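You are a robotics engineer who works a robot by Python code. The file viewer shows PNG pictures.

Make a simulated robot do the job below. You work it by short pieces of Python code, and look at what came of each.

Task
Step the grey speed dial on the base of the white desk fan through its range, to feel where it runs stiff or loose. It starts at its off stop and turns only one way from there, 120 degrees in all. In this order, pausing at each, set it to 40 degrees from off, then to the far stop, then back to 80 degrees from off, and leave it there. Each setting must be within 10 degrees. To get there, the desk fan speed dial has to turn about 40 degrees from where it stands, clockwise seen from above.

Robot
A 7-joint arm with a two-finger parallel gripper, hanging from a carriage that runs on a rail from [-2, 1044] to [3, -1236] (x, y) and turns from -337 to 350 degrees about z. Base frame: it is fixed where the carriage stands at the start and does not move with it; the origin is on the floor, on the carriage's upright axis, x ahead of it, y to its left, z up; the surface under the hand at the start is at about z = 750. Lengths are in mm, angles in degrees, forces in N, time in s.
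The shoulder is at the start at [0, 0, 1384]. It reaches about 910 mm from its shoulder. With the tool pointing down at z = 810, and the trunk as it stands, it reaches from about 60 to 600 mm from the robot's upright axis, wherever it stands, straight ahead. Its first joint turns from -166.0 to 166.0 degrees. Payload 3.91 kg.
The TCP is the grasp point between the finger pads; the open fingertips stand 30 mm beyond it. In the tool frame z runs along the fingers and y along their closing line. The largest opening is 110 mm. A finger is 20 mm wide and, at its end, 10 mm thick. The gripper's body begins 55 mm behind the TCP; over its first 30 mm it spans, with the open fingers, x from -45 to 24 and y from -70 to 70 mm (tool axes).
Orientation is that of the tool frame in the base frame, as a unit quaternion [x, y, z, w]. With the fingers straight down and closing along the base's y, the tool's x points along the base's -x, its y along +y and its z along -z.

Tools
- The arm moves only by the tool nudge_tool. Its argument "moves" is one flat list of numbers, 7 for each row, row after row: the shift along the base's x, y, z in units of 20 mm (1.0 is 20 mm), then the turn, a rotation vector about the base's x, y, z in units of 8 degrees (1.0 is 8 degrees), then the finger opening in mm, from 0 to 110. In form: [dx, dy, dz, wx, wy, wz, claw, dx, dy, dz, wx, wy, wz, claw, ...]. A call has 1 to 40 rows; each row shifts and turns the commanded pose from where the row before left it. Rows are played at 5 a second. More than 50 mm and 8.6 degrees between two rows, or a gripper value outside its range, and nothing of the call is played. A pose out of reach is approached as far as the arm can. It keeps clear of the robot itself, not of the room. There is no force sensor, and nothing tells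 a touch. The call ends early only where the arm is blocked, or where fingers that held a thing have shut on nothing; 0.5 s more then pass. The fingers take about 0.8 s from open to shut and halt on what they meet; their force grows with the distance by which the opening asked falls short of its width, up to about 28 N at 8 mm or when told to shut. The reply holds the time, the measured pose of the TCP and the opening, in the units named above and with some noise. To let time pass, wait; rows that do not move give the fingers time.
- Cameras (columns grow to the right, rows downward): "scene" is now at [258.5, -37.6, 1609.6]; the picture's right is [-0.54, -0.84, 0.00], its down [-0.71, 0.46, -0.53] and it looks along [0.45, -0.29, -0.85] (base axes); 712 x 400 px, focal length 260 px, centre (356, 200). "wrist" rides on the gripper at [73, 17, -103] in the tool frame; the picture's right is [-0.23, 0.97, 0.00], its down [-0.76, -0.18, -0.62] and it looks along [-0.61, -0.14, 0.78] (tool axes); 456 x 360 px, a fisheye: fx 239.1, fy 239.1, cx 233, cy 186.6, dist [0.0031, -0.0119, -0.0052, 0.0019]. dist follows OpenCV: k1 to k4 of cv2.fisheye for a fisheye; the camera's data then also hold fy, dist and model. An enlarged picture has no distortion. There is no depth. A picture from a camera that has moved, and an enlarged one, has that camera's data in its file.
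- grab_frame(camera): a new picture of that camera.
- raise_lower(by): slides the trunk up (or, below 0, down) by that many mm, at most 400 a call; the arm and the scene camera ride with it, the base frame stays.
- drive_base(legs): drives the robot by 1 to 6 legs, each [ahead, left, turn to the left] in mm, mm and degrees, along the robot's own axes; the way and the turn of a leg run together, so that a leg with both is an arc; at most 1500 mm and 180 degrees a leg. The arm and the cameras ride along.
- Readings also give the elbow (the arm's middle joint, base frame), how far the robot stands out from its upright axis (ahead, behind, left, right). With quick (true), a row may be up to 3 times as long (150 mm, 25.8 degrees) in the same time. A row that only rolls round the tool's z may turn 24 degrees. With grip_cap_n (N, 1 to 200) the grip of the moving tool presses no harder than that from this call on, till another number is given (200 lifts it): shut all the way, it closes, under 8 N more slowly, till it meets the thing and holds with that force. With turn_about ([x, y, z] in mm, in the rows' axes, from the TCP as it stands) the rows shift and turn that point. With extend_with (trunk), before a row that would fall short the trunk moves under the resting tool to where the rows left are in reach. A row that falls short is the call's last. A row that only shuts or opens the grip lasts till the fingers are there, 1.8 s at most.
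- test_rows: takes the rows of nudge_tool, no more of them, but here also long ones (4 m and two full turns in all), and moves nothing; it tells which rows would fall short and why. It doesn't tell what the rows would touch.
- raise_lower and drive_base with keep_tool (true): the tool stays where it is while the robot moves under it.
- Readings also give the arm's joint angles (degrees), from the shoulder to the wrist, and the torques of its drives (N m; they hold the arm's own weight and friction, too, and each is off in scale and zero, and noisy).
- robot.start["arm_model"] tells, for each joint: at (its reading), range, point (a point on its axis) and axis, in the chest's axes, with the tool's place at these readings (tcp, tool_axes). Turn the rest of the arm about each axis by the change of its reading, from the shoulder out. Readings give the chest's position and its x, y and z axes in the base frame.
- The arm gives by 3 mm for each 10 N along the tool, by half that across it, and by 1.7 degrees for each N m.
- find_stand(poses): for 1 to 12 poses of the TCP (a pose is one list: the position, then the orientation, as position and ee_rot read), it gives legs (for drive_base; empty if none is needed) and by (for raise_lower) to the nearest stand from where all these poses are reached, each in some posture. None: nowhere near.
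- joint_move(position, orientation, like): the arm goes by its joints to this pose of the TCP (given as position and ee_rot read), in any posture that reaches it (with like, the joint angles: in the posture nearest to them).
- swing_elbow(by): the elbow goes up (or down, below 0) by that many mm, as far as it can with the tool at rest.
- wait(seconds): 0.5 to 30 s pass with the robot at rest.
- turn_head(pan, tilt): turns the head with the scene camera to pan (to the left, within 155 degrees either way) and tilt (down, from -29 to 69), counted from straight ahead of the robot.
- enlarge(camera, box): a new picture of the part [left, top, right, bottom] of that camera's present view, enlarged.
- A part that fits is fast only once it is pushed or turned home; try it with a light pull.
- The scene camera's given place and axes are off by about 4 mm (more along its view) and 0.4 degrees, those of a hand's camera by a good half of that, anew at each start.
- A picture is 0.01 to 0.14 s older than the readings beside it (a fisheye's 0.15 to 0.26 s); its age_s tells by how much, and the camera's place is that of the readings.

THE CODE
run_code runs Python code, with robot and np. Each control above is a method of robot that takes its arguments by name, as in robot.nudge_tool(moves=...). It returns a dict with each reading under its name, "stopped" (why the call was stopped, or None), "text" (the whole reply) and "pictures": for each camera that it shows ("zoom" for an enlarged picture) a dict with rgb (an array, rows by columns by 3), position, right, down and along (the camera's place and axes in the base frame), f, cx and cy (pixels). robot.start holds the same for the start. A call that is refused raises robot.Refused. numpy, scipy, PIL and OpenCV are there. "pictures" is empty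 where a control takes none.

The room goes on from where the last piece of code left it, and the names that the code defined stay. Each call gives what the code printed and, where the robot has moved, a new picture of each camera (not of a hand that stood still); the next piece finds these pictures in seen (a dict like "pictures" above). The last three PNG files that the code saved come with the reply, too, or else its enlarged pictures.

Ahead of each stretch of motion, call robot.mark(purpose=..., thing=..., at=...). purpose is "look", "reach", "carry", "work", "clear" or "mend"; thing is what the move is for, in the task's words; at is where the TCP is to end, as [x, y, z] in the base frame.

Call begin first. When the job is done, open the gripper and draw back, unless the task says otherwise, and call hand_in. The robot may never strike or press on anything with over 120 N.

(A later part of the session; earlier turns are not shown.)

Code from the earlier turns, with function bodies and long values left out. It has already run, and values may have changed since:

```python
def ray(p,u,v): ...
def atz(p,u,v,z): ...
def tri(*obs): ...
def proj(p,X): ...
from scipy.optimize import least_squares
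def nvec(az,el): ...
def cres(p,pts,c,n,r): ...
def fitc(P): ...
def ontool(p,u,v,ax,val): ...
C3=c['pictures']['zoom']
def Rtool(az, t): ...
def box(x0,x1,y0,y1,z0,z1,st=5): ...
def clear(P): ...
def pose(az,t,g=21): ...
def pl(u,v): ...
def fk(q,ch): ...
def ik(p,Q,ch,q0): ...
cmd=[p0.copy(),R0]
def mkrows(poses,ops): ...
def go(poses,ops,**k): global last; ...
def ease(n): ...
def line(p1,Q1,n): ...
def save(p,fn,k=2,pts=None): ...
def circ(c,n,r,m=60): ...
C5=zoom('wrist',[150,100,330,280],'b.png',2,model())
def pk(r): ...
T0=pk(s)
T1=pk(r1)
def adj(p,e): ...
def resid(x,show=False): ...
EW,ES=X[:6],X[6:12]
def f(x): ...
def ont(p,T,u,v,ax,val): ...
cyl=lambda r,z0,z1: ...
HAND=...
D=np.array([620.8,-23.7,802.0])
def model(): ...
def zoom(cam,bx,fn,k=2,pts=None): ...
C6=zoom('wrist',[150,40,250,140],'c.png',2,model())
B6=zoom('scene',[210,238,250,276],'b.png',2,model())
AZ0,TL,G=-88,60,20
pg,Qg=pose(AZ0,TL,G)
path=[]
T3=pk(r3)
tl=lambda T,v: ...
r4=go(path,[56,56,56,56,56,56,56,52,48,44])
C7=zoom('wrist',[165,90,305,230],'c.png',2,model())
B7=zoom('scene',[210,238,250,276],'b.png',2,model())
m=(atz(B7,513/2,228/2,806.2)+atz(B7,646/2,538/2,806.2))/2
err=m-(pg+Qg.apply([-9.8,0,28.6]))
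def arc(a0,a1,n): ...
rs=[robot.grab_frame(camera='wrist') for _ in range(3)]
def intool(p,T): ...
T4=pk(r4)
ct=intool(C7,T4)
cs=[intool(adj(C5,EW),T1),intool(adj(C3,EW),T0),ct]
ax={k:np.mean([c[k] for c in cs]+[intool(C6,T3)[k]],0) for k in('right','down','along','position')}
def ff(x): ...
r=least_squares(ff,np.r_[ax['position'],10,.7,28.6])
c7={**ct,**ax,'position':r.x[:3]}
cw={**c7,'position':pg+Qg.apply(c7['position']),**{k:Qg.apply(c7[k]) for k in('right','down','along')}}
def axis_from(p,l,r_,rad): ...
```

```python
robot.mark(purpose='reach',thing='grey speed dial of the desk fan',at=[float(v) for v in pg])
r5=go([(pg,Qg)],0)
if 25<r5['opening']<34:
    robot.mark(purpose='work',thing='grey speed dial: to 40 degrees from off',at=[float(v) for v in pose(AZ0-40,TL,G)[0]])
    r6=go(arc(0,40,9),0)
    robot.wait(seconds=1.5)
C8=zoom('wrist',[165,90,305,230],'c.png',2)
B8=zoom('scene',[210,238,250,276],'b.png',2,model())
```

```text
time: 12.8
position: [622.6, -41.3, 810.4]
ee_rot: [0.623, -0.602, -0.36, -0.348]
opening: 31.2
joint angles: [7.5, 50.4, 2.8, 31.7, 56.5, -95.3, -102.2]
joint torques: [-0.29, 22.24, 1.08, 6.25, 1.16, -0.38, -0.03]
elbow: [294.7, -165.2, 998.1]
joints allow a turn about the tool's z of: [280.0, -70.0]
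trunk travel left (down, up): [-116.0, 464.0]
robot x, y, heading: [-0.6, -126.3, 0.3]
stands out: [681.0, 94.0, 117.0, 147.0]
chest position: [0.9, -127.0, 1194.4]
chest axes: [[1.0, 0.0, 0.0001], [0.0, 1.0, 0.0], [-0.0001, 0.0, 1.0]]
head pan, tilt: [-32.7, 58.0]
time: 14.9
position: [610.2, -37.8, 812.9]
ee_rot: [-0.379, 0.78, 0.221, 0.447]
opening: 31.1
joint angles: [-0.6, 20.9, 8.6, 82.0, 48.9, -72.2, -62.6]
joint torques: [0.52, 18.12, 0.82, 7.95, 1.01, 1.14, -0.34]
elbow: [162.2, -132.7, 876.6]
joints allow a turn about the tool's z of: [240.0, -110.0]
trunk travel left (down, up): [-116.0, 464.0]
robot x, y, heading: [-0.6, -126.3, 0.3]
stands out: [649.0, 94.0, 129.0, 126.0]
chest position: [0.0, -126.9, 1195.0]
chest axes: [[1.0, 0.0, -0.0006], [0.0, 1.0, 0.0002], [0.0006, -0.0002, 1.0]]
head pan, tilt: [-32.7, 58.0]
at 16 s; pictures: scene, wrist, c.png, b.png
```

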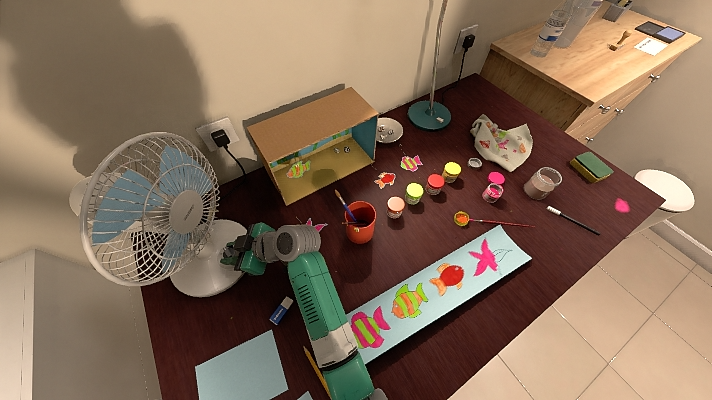

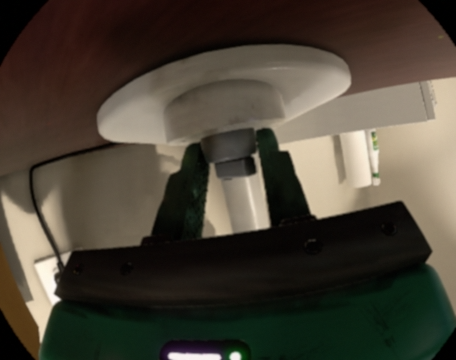

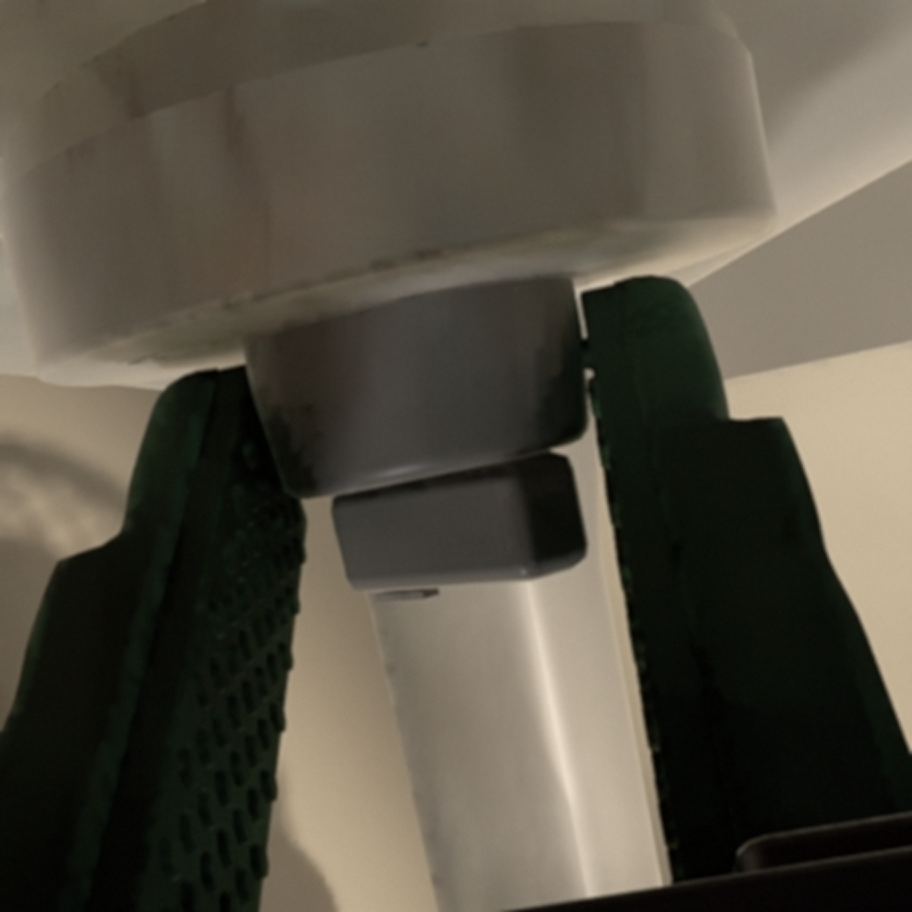

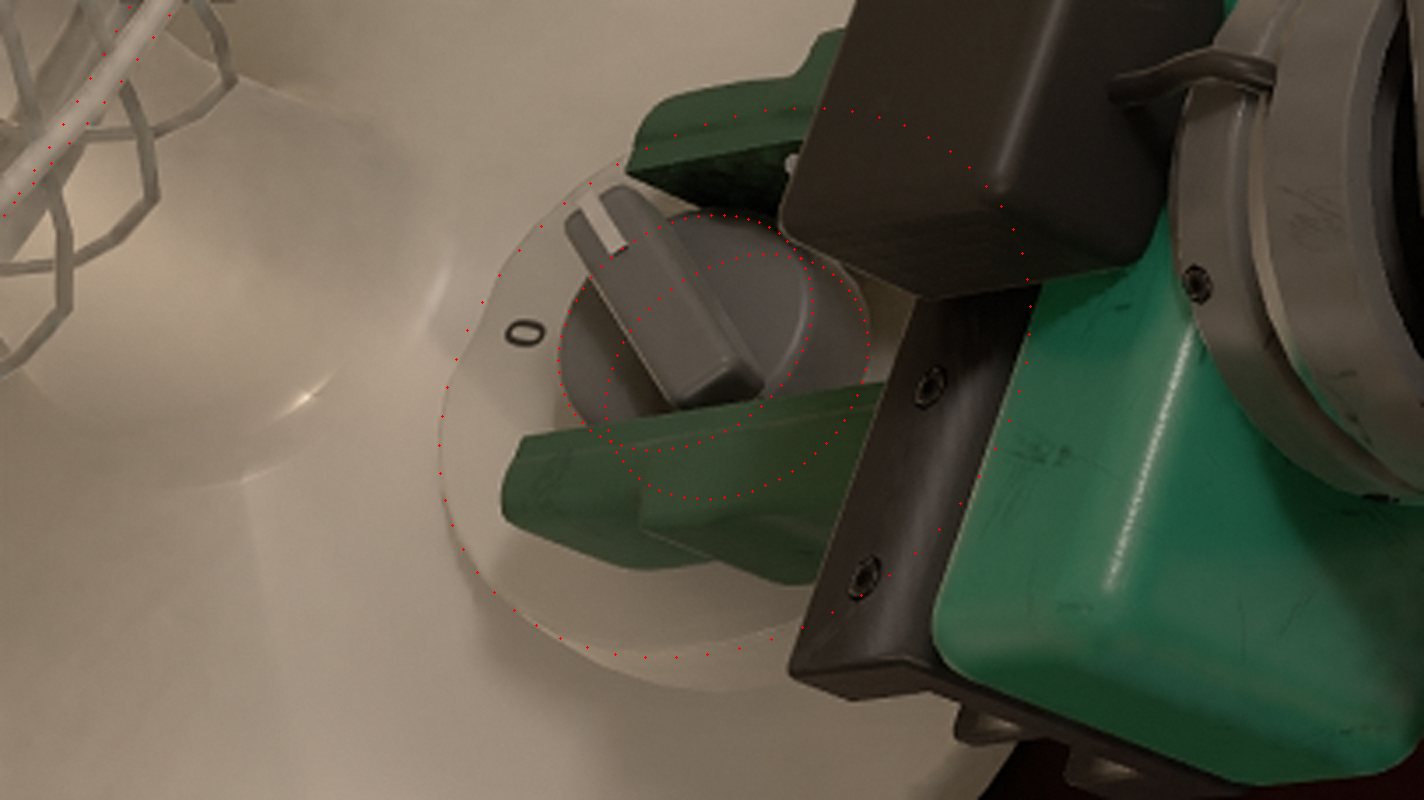

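```python
def ang(p,a,b,z=811):
    d=atz(p,a[0]/2,a[1]/2,z)-atz(p,b[0]/2,b[1]/2,z);return round(float(np.degrees(np.arctan2(d[1],d[0]))),1)
print('off',ang(B7,(521,269),(596,281)),ang(B7,(524,312),(750,349)))
print('now',ang(B8,(585,194),(618,250)),ang(B8,(570,240),(670,398)))
print(robot.test_rows(moves=mkrows(arc(40,120,16),0))['text'])
print([round(clear(a+b.apply(HAND))[0]) for a,b in arc(40,120,16)])
```

```text
off 48.3 48.1
now 6.9 8.4
every row is in reach
[45, 45, 44, 42, 40, 38, 35, 32, 29, 27, 24, 21, 19, 16, 15, 13]
at 16 s; pictures: scene, wrist
```

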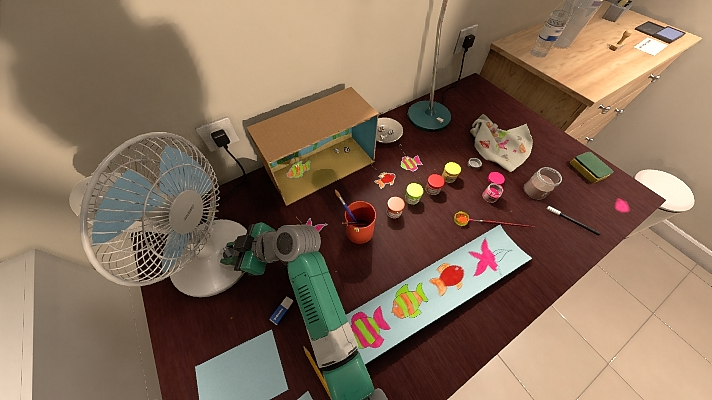

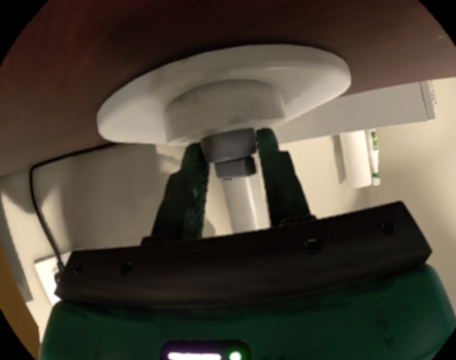

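```python
robot.mark(purpose='work',thing='grey speed dial: to the far stop',at=[float(v) for v in pose(AZ0-120,TL,G)[0]])
r7=go(arc(40,120,16),0)
robot.wait(seconds=1.5)
C9=zoom('wrist',[165,90,305,230],'c.png',2)
B9=zoom('scene',[210,238,250,276],'b.png',2,model())
A9=zoom('scene',[120,210,290,330],'a.png',2)
```

```text
time: 20.0
position: [605.3, -14.8, 811.6]
ee_rot: [0.21, 0.841, -0.119, 0.485]
opening: 31.0
joint angles: [-29.0, 18.2, 7.3, 85.9, -48.8, -64.8, 54.7]
joint torques: [0.21, 15.29, 0.07, 6.9, -0.67, 1.06, -0.21]
elbow: [127.6, -60.3, 866.3]
joints allow a turn about the tool's z of: [120.0, -230.0]
trunk travel left (down, up): [-116.0, 464.0]
robot x, y, heading: [-0.6, -126.3, 0.3]
stands out: [644.0, 97.0, 260.0, 126.0]
chest position: [0.3, -127.1, 1195.0]
chest axes: [[1.0, -0.0001, -0.0003], [0.0001, 1.0, 0.0001], [0.0003, -0.0001, 1.0]]
head pan, tilt: [-32.7, 58.0]
at 26 s; pictures: scene, wrist, c.png, b.png, a.png
```

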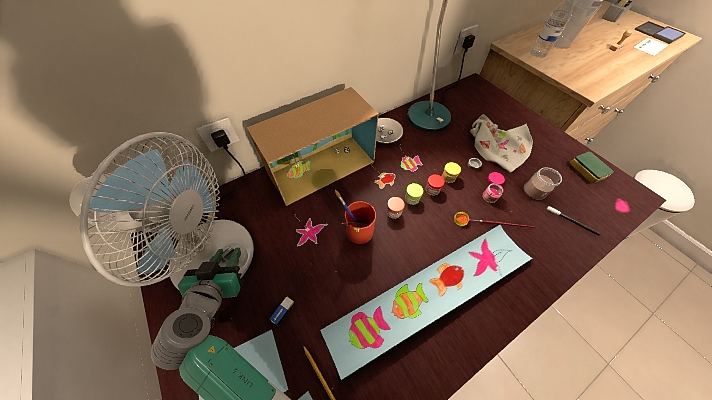

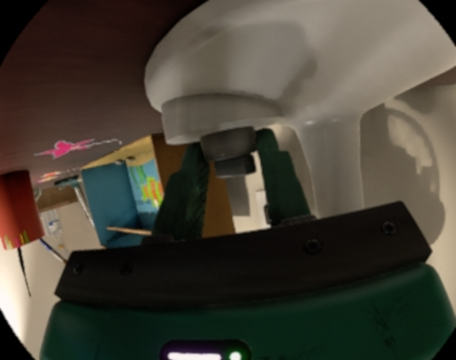

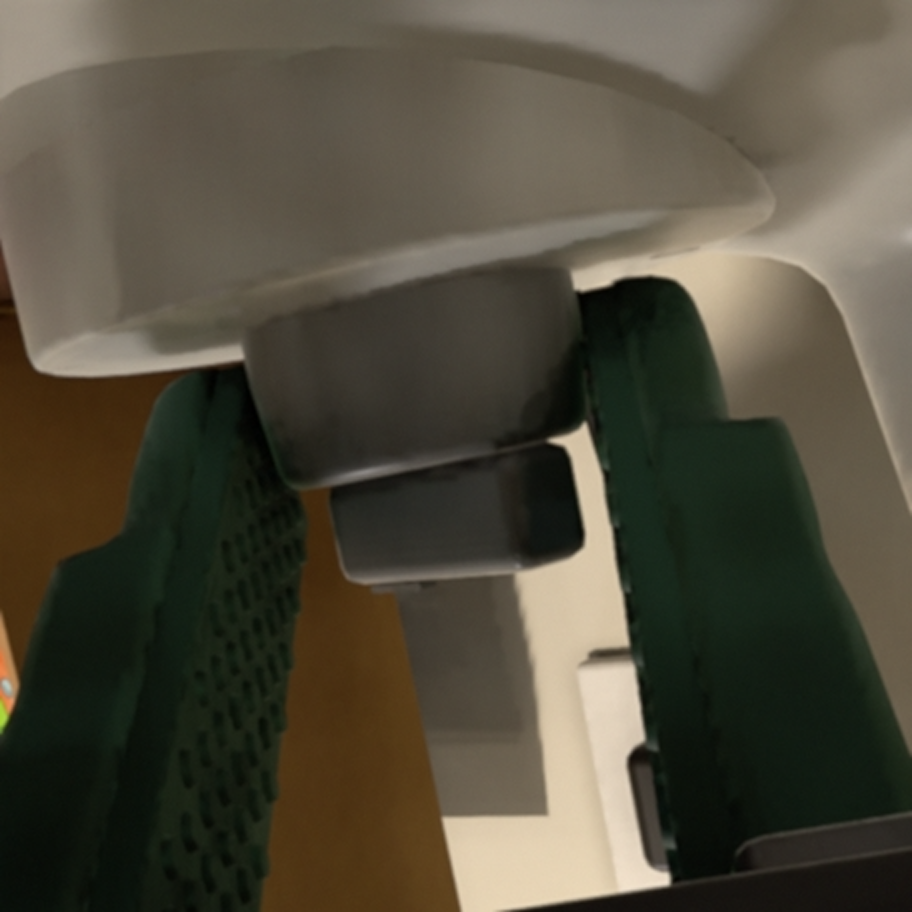

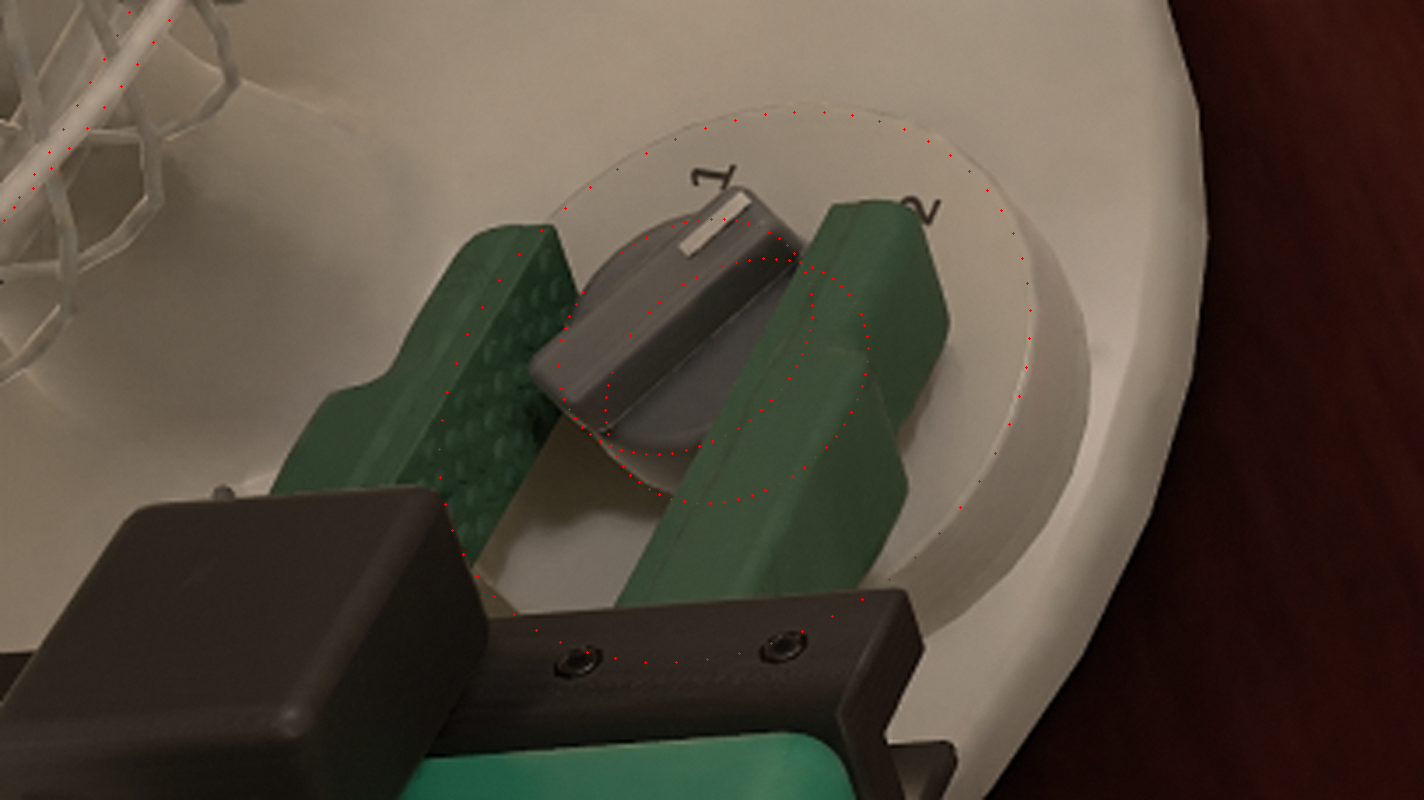

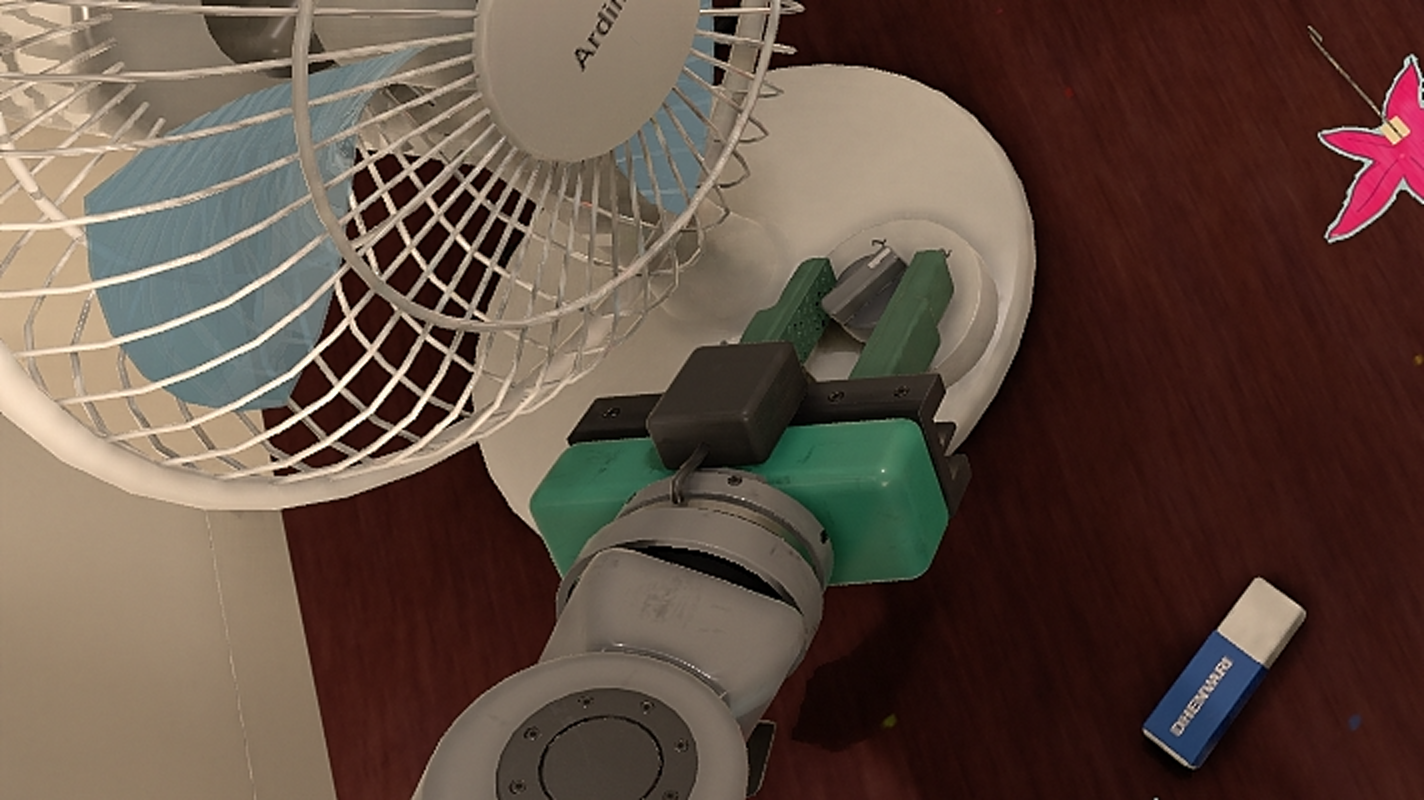

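```python
m=[48.2-ang(B9,(747,198),(684,251)),48.2-ang(B9,(795,265),(610,428),800.6)];print('from off',m)
if abs(np.mean(m)-120)<4:
    robot.mark(purpose='work',thing='grey speed dial: back to 80 degrees from off',at=[float(v) for v in pose(AZ0-80,TL,G)[0]])
    r8=go(arc(120,80,9),0)
    robot.wait(seconds=1.5)
    B10=zoom('scene',[210,238,250,276],'b.png',2,model())
    C10=zoom('wrist',[165,90,305,230],'c.png',2)
```

```text
from off [121.8, 120.5]
time: 29.1
position: [603.8, -26.5, 812.0]
ee_rot: [-0.092, 0.861, 0.05, 0.497]
opening: 30.8
joint angles: [-14.6, 9.3, 7.1, 97.8, 4.3, -47.2, -6.4]
joint torques: [0.04, 12.1, 0.17, 5.65, 0.09, 0.7, -0.1]
elbow: [95.6, -107.7, 849.9]
joints allow a turn about the tool's z of: [180.0, -170.0]
trunk travel left (down, up): [-116.0, 464.0]
robot x, y, heading: [-0.6, -126.3, 0.3]
stands out: [639.0, 94.0, 147.0, 126.0]
chest position: [0.7, -126.8, 1194.9]
chest axes: [[1.0, 0.0001, 0.0001], [-0.0001, 1.0, 0.0], [-0.0001, 0.0, 1.0]]
head pan, tilt: [-32.7, 58.0]
at 34 s; pictures: scene, wrist, b.png, c.png
```

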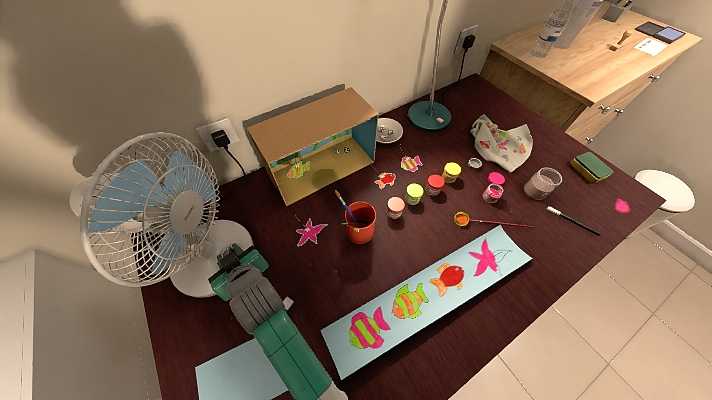

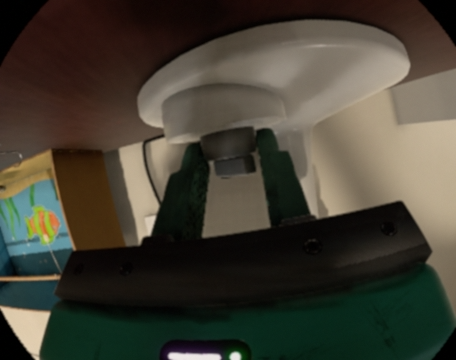

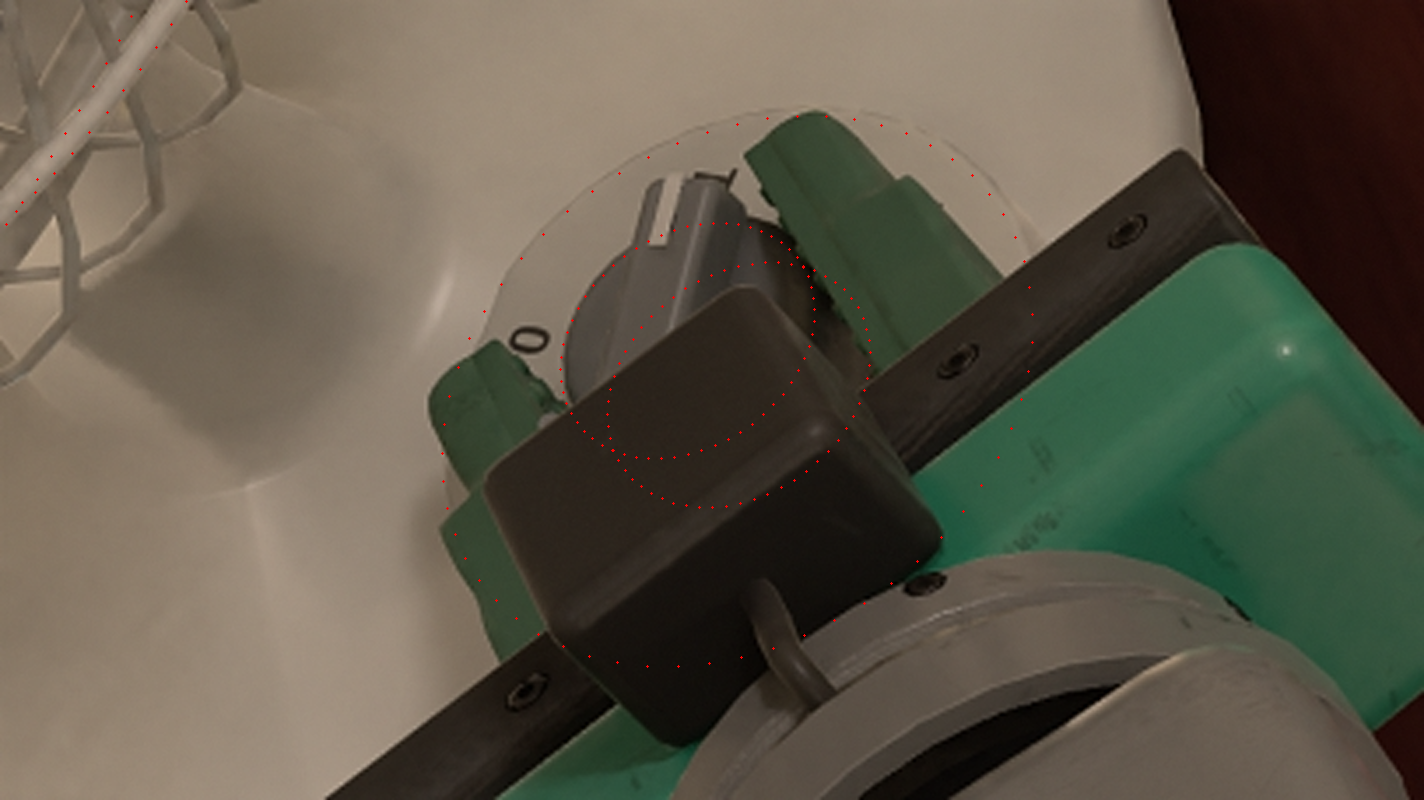

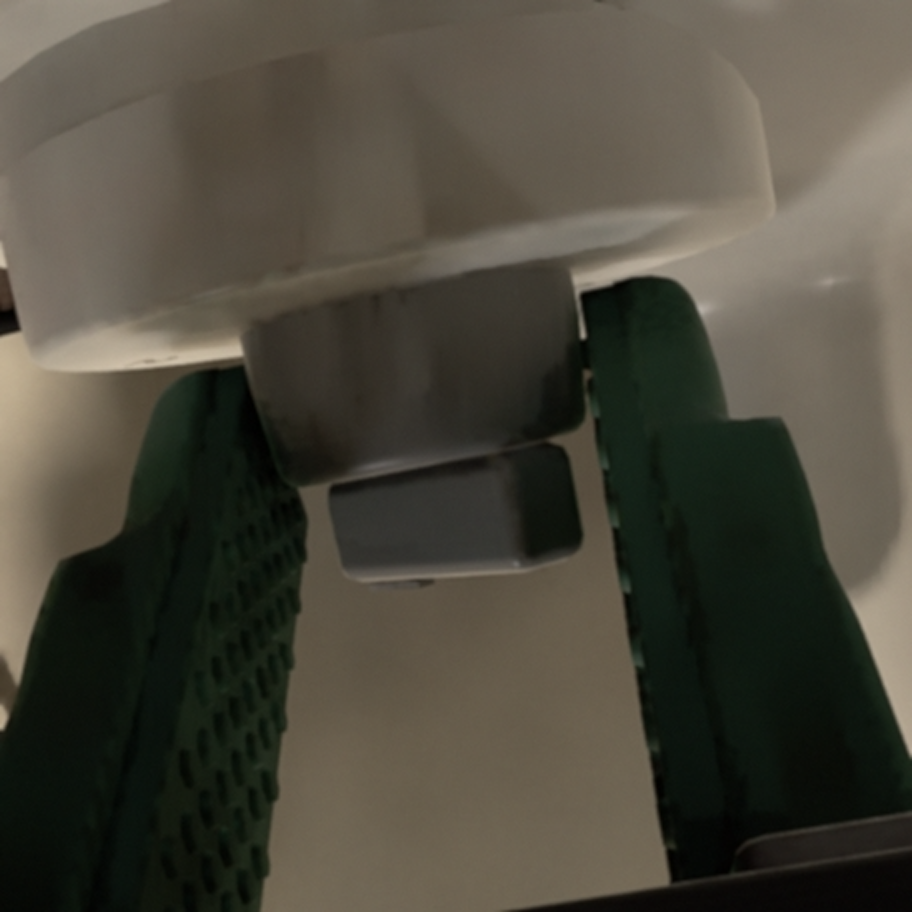

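```python
m=[48.2-ang(B10,(675,176),(657,245)),48.2-ang(B10,(711,190),(671,328))];print('from off',m)
back=line(np.array([525,-80,905.]),cmd[1],8)
print([round(clear(a+b.apply(HAND))[0]) for a,b in back])
if abs(np.mean(m)-80)<4:
    robot.mark(purpose='clear',thing='grey speed dial of the desk fan',at=[525,-80,905])
    r9=go([tuple(cmd)]+back,[56,56,60,66,72,78,80,80,80])
    B11=zoom('scene',[210,238,250,276],'b.png',2,model())
    C11=zoom('wrist',[190,10,310,130],'c.png',2)
```

```text
from off [80.0, 81.80000000000001]
[35, 39, 48, 44, 43, 47, 51, 56]
time: 37.1
position: [523.9, -80.2, 903.6]
ee_rot: [-0.09, 0.862, 0.053, 0.496]
opening: 81.3
joint angles: [-11.0, 1.6, 9.5, 123.4, 9.8, -65.8, -9.5]
joint torques: [0.06, 10.54, 0.4, 6.67, 0.22, 1.1, -0.05]
elbow: [46.4, -125.5, 839.1]
joints allow a turn about the tool's z of: [180.0, -160.0]
trunk travel left (down, up): [-116.0, 464.0]
robot x, y, heading: [-0.6, -126.3, 0.3]
stands out: [565.0, 94.0, 103.0, 126.0]
chest position: [0.7, -126.9, 1194.9]
chest axes: [[1.0, 0.0, 0.0001], [0.0, 1.0, 0.0], [-0.0001, 0.0, 1.0]]
head pan, tilt: [-32.7, 58.0]
at 40 s; pictures: scene, wrist, b.png, c.png
```

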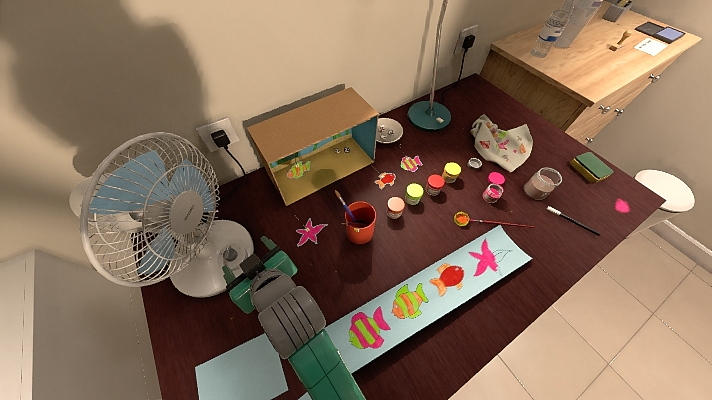

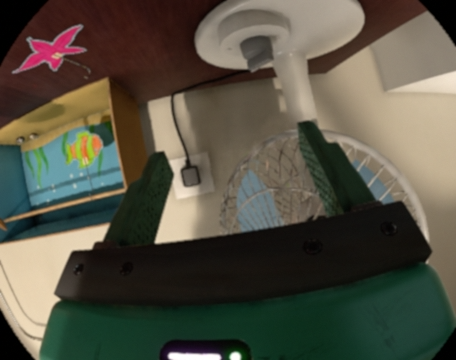

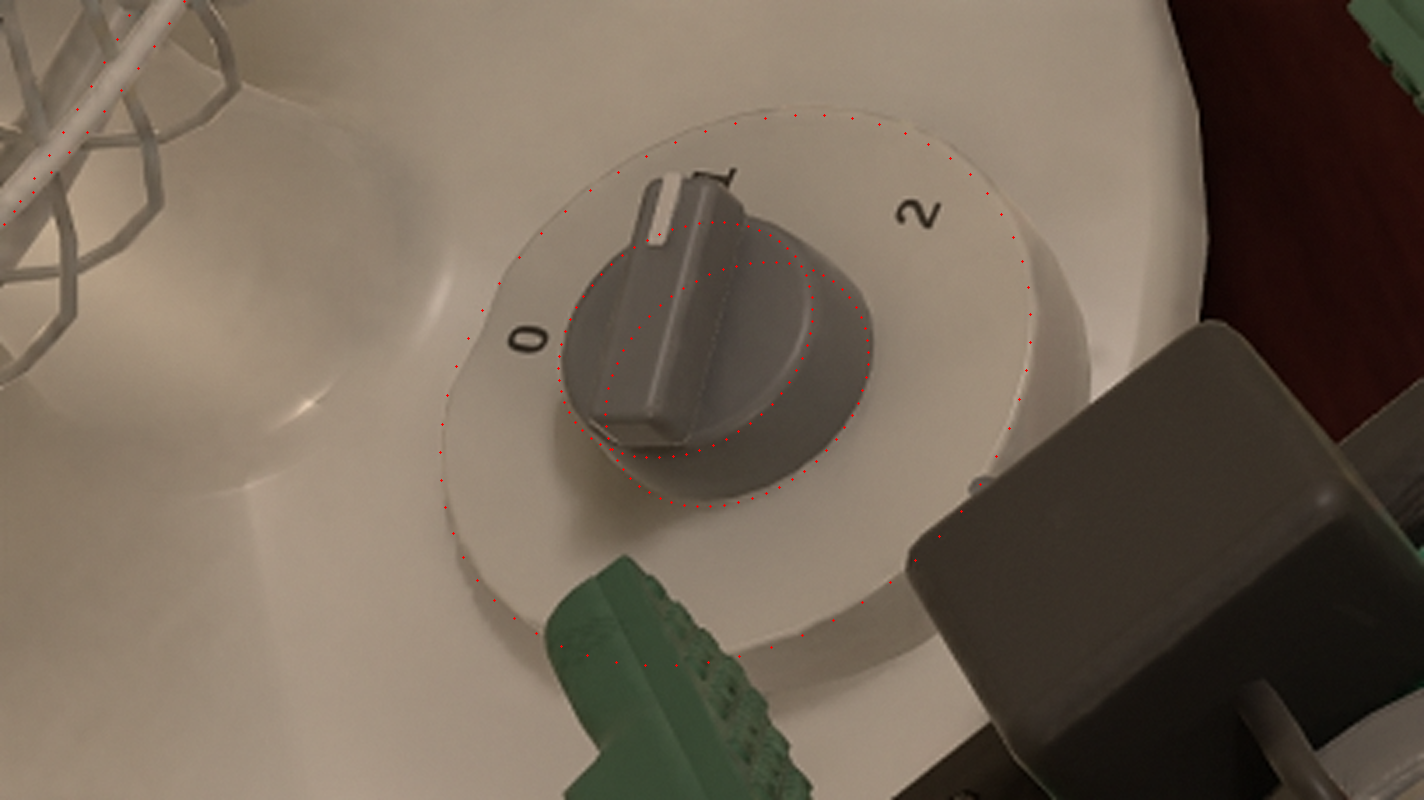

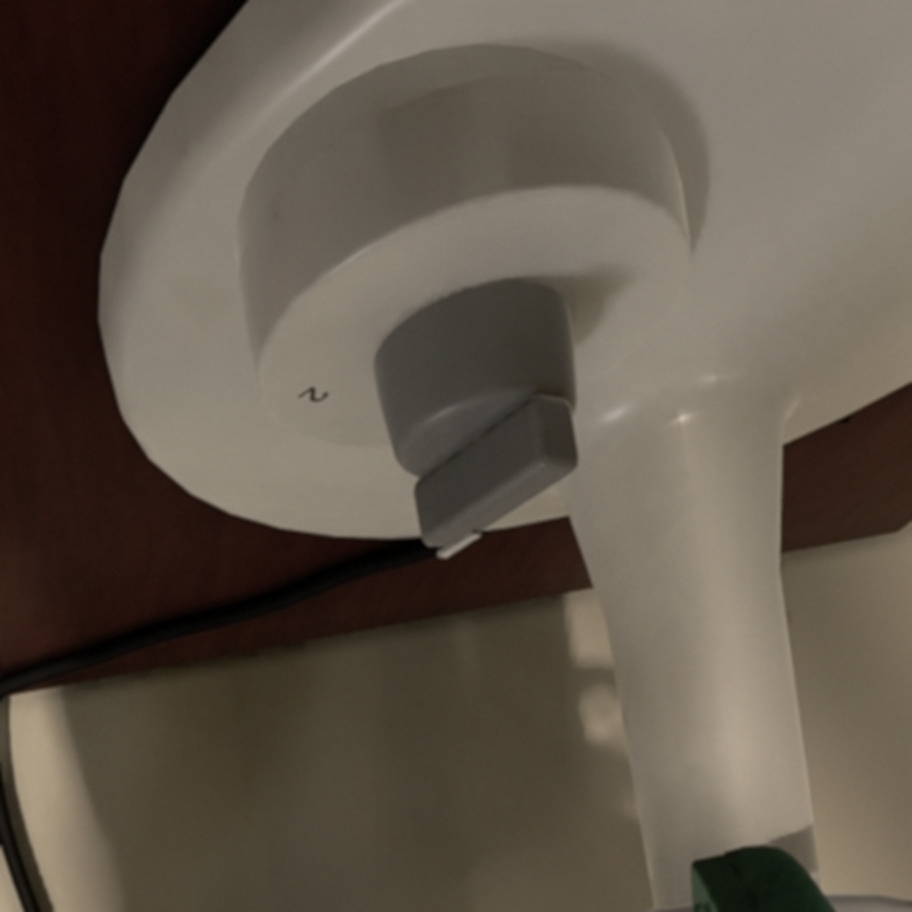

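```python
print('from off',48.2-ang(B11,(674,176),(656,244)),48.2-ang(B11,(709,190),(650,405)))
print('fan shift',(atz(B11,528/2,339/2,786)-atz(B6,524/2,339/2,786)).round(1),(atz(B11,918/2,213/2,786)-atz(B6,914/2,214/2,786)).round(1))
```

```text
from off 80.2 81.0
fan shift [-0.  -0.4  0. ] [ 0.1 -0.5  0. ]
at 40 s; pictures: none, as the robot has not moved
```

Request:
hand_in()

```text
Handed in.
```

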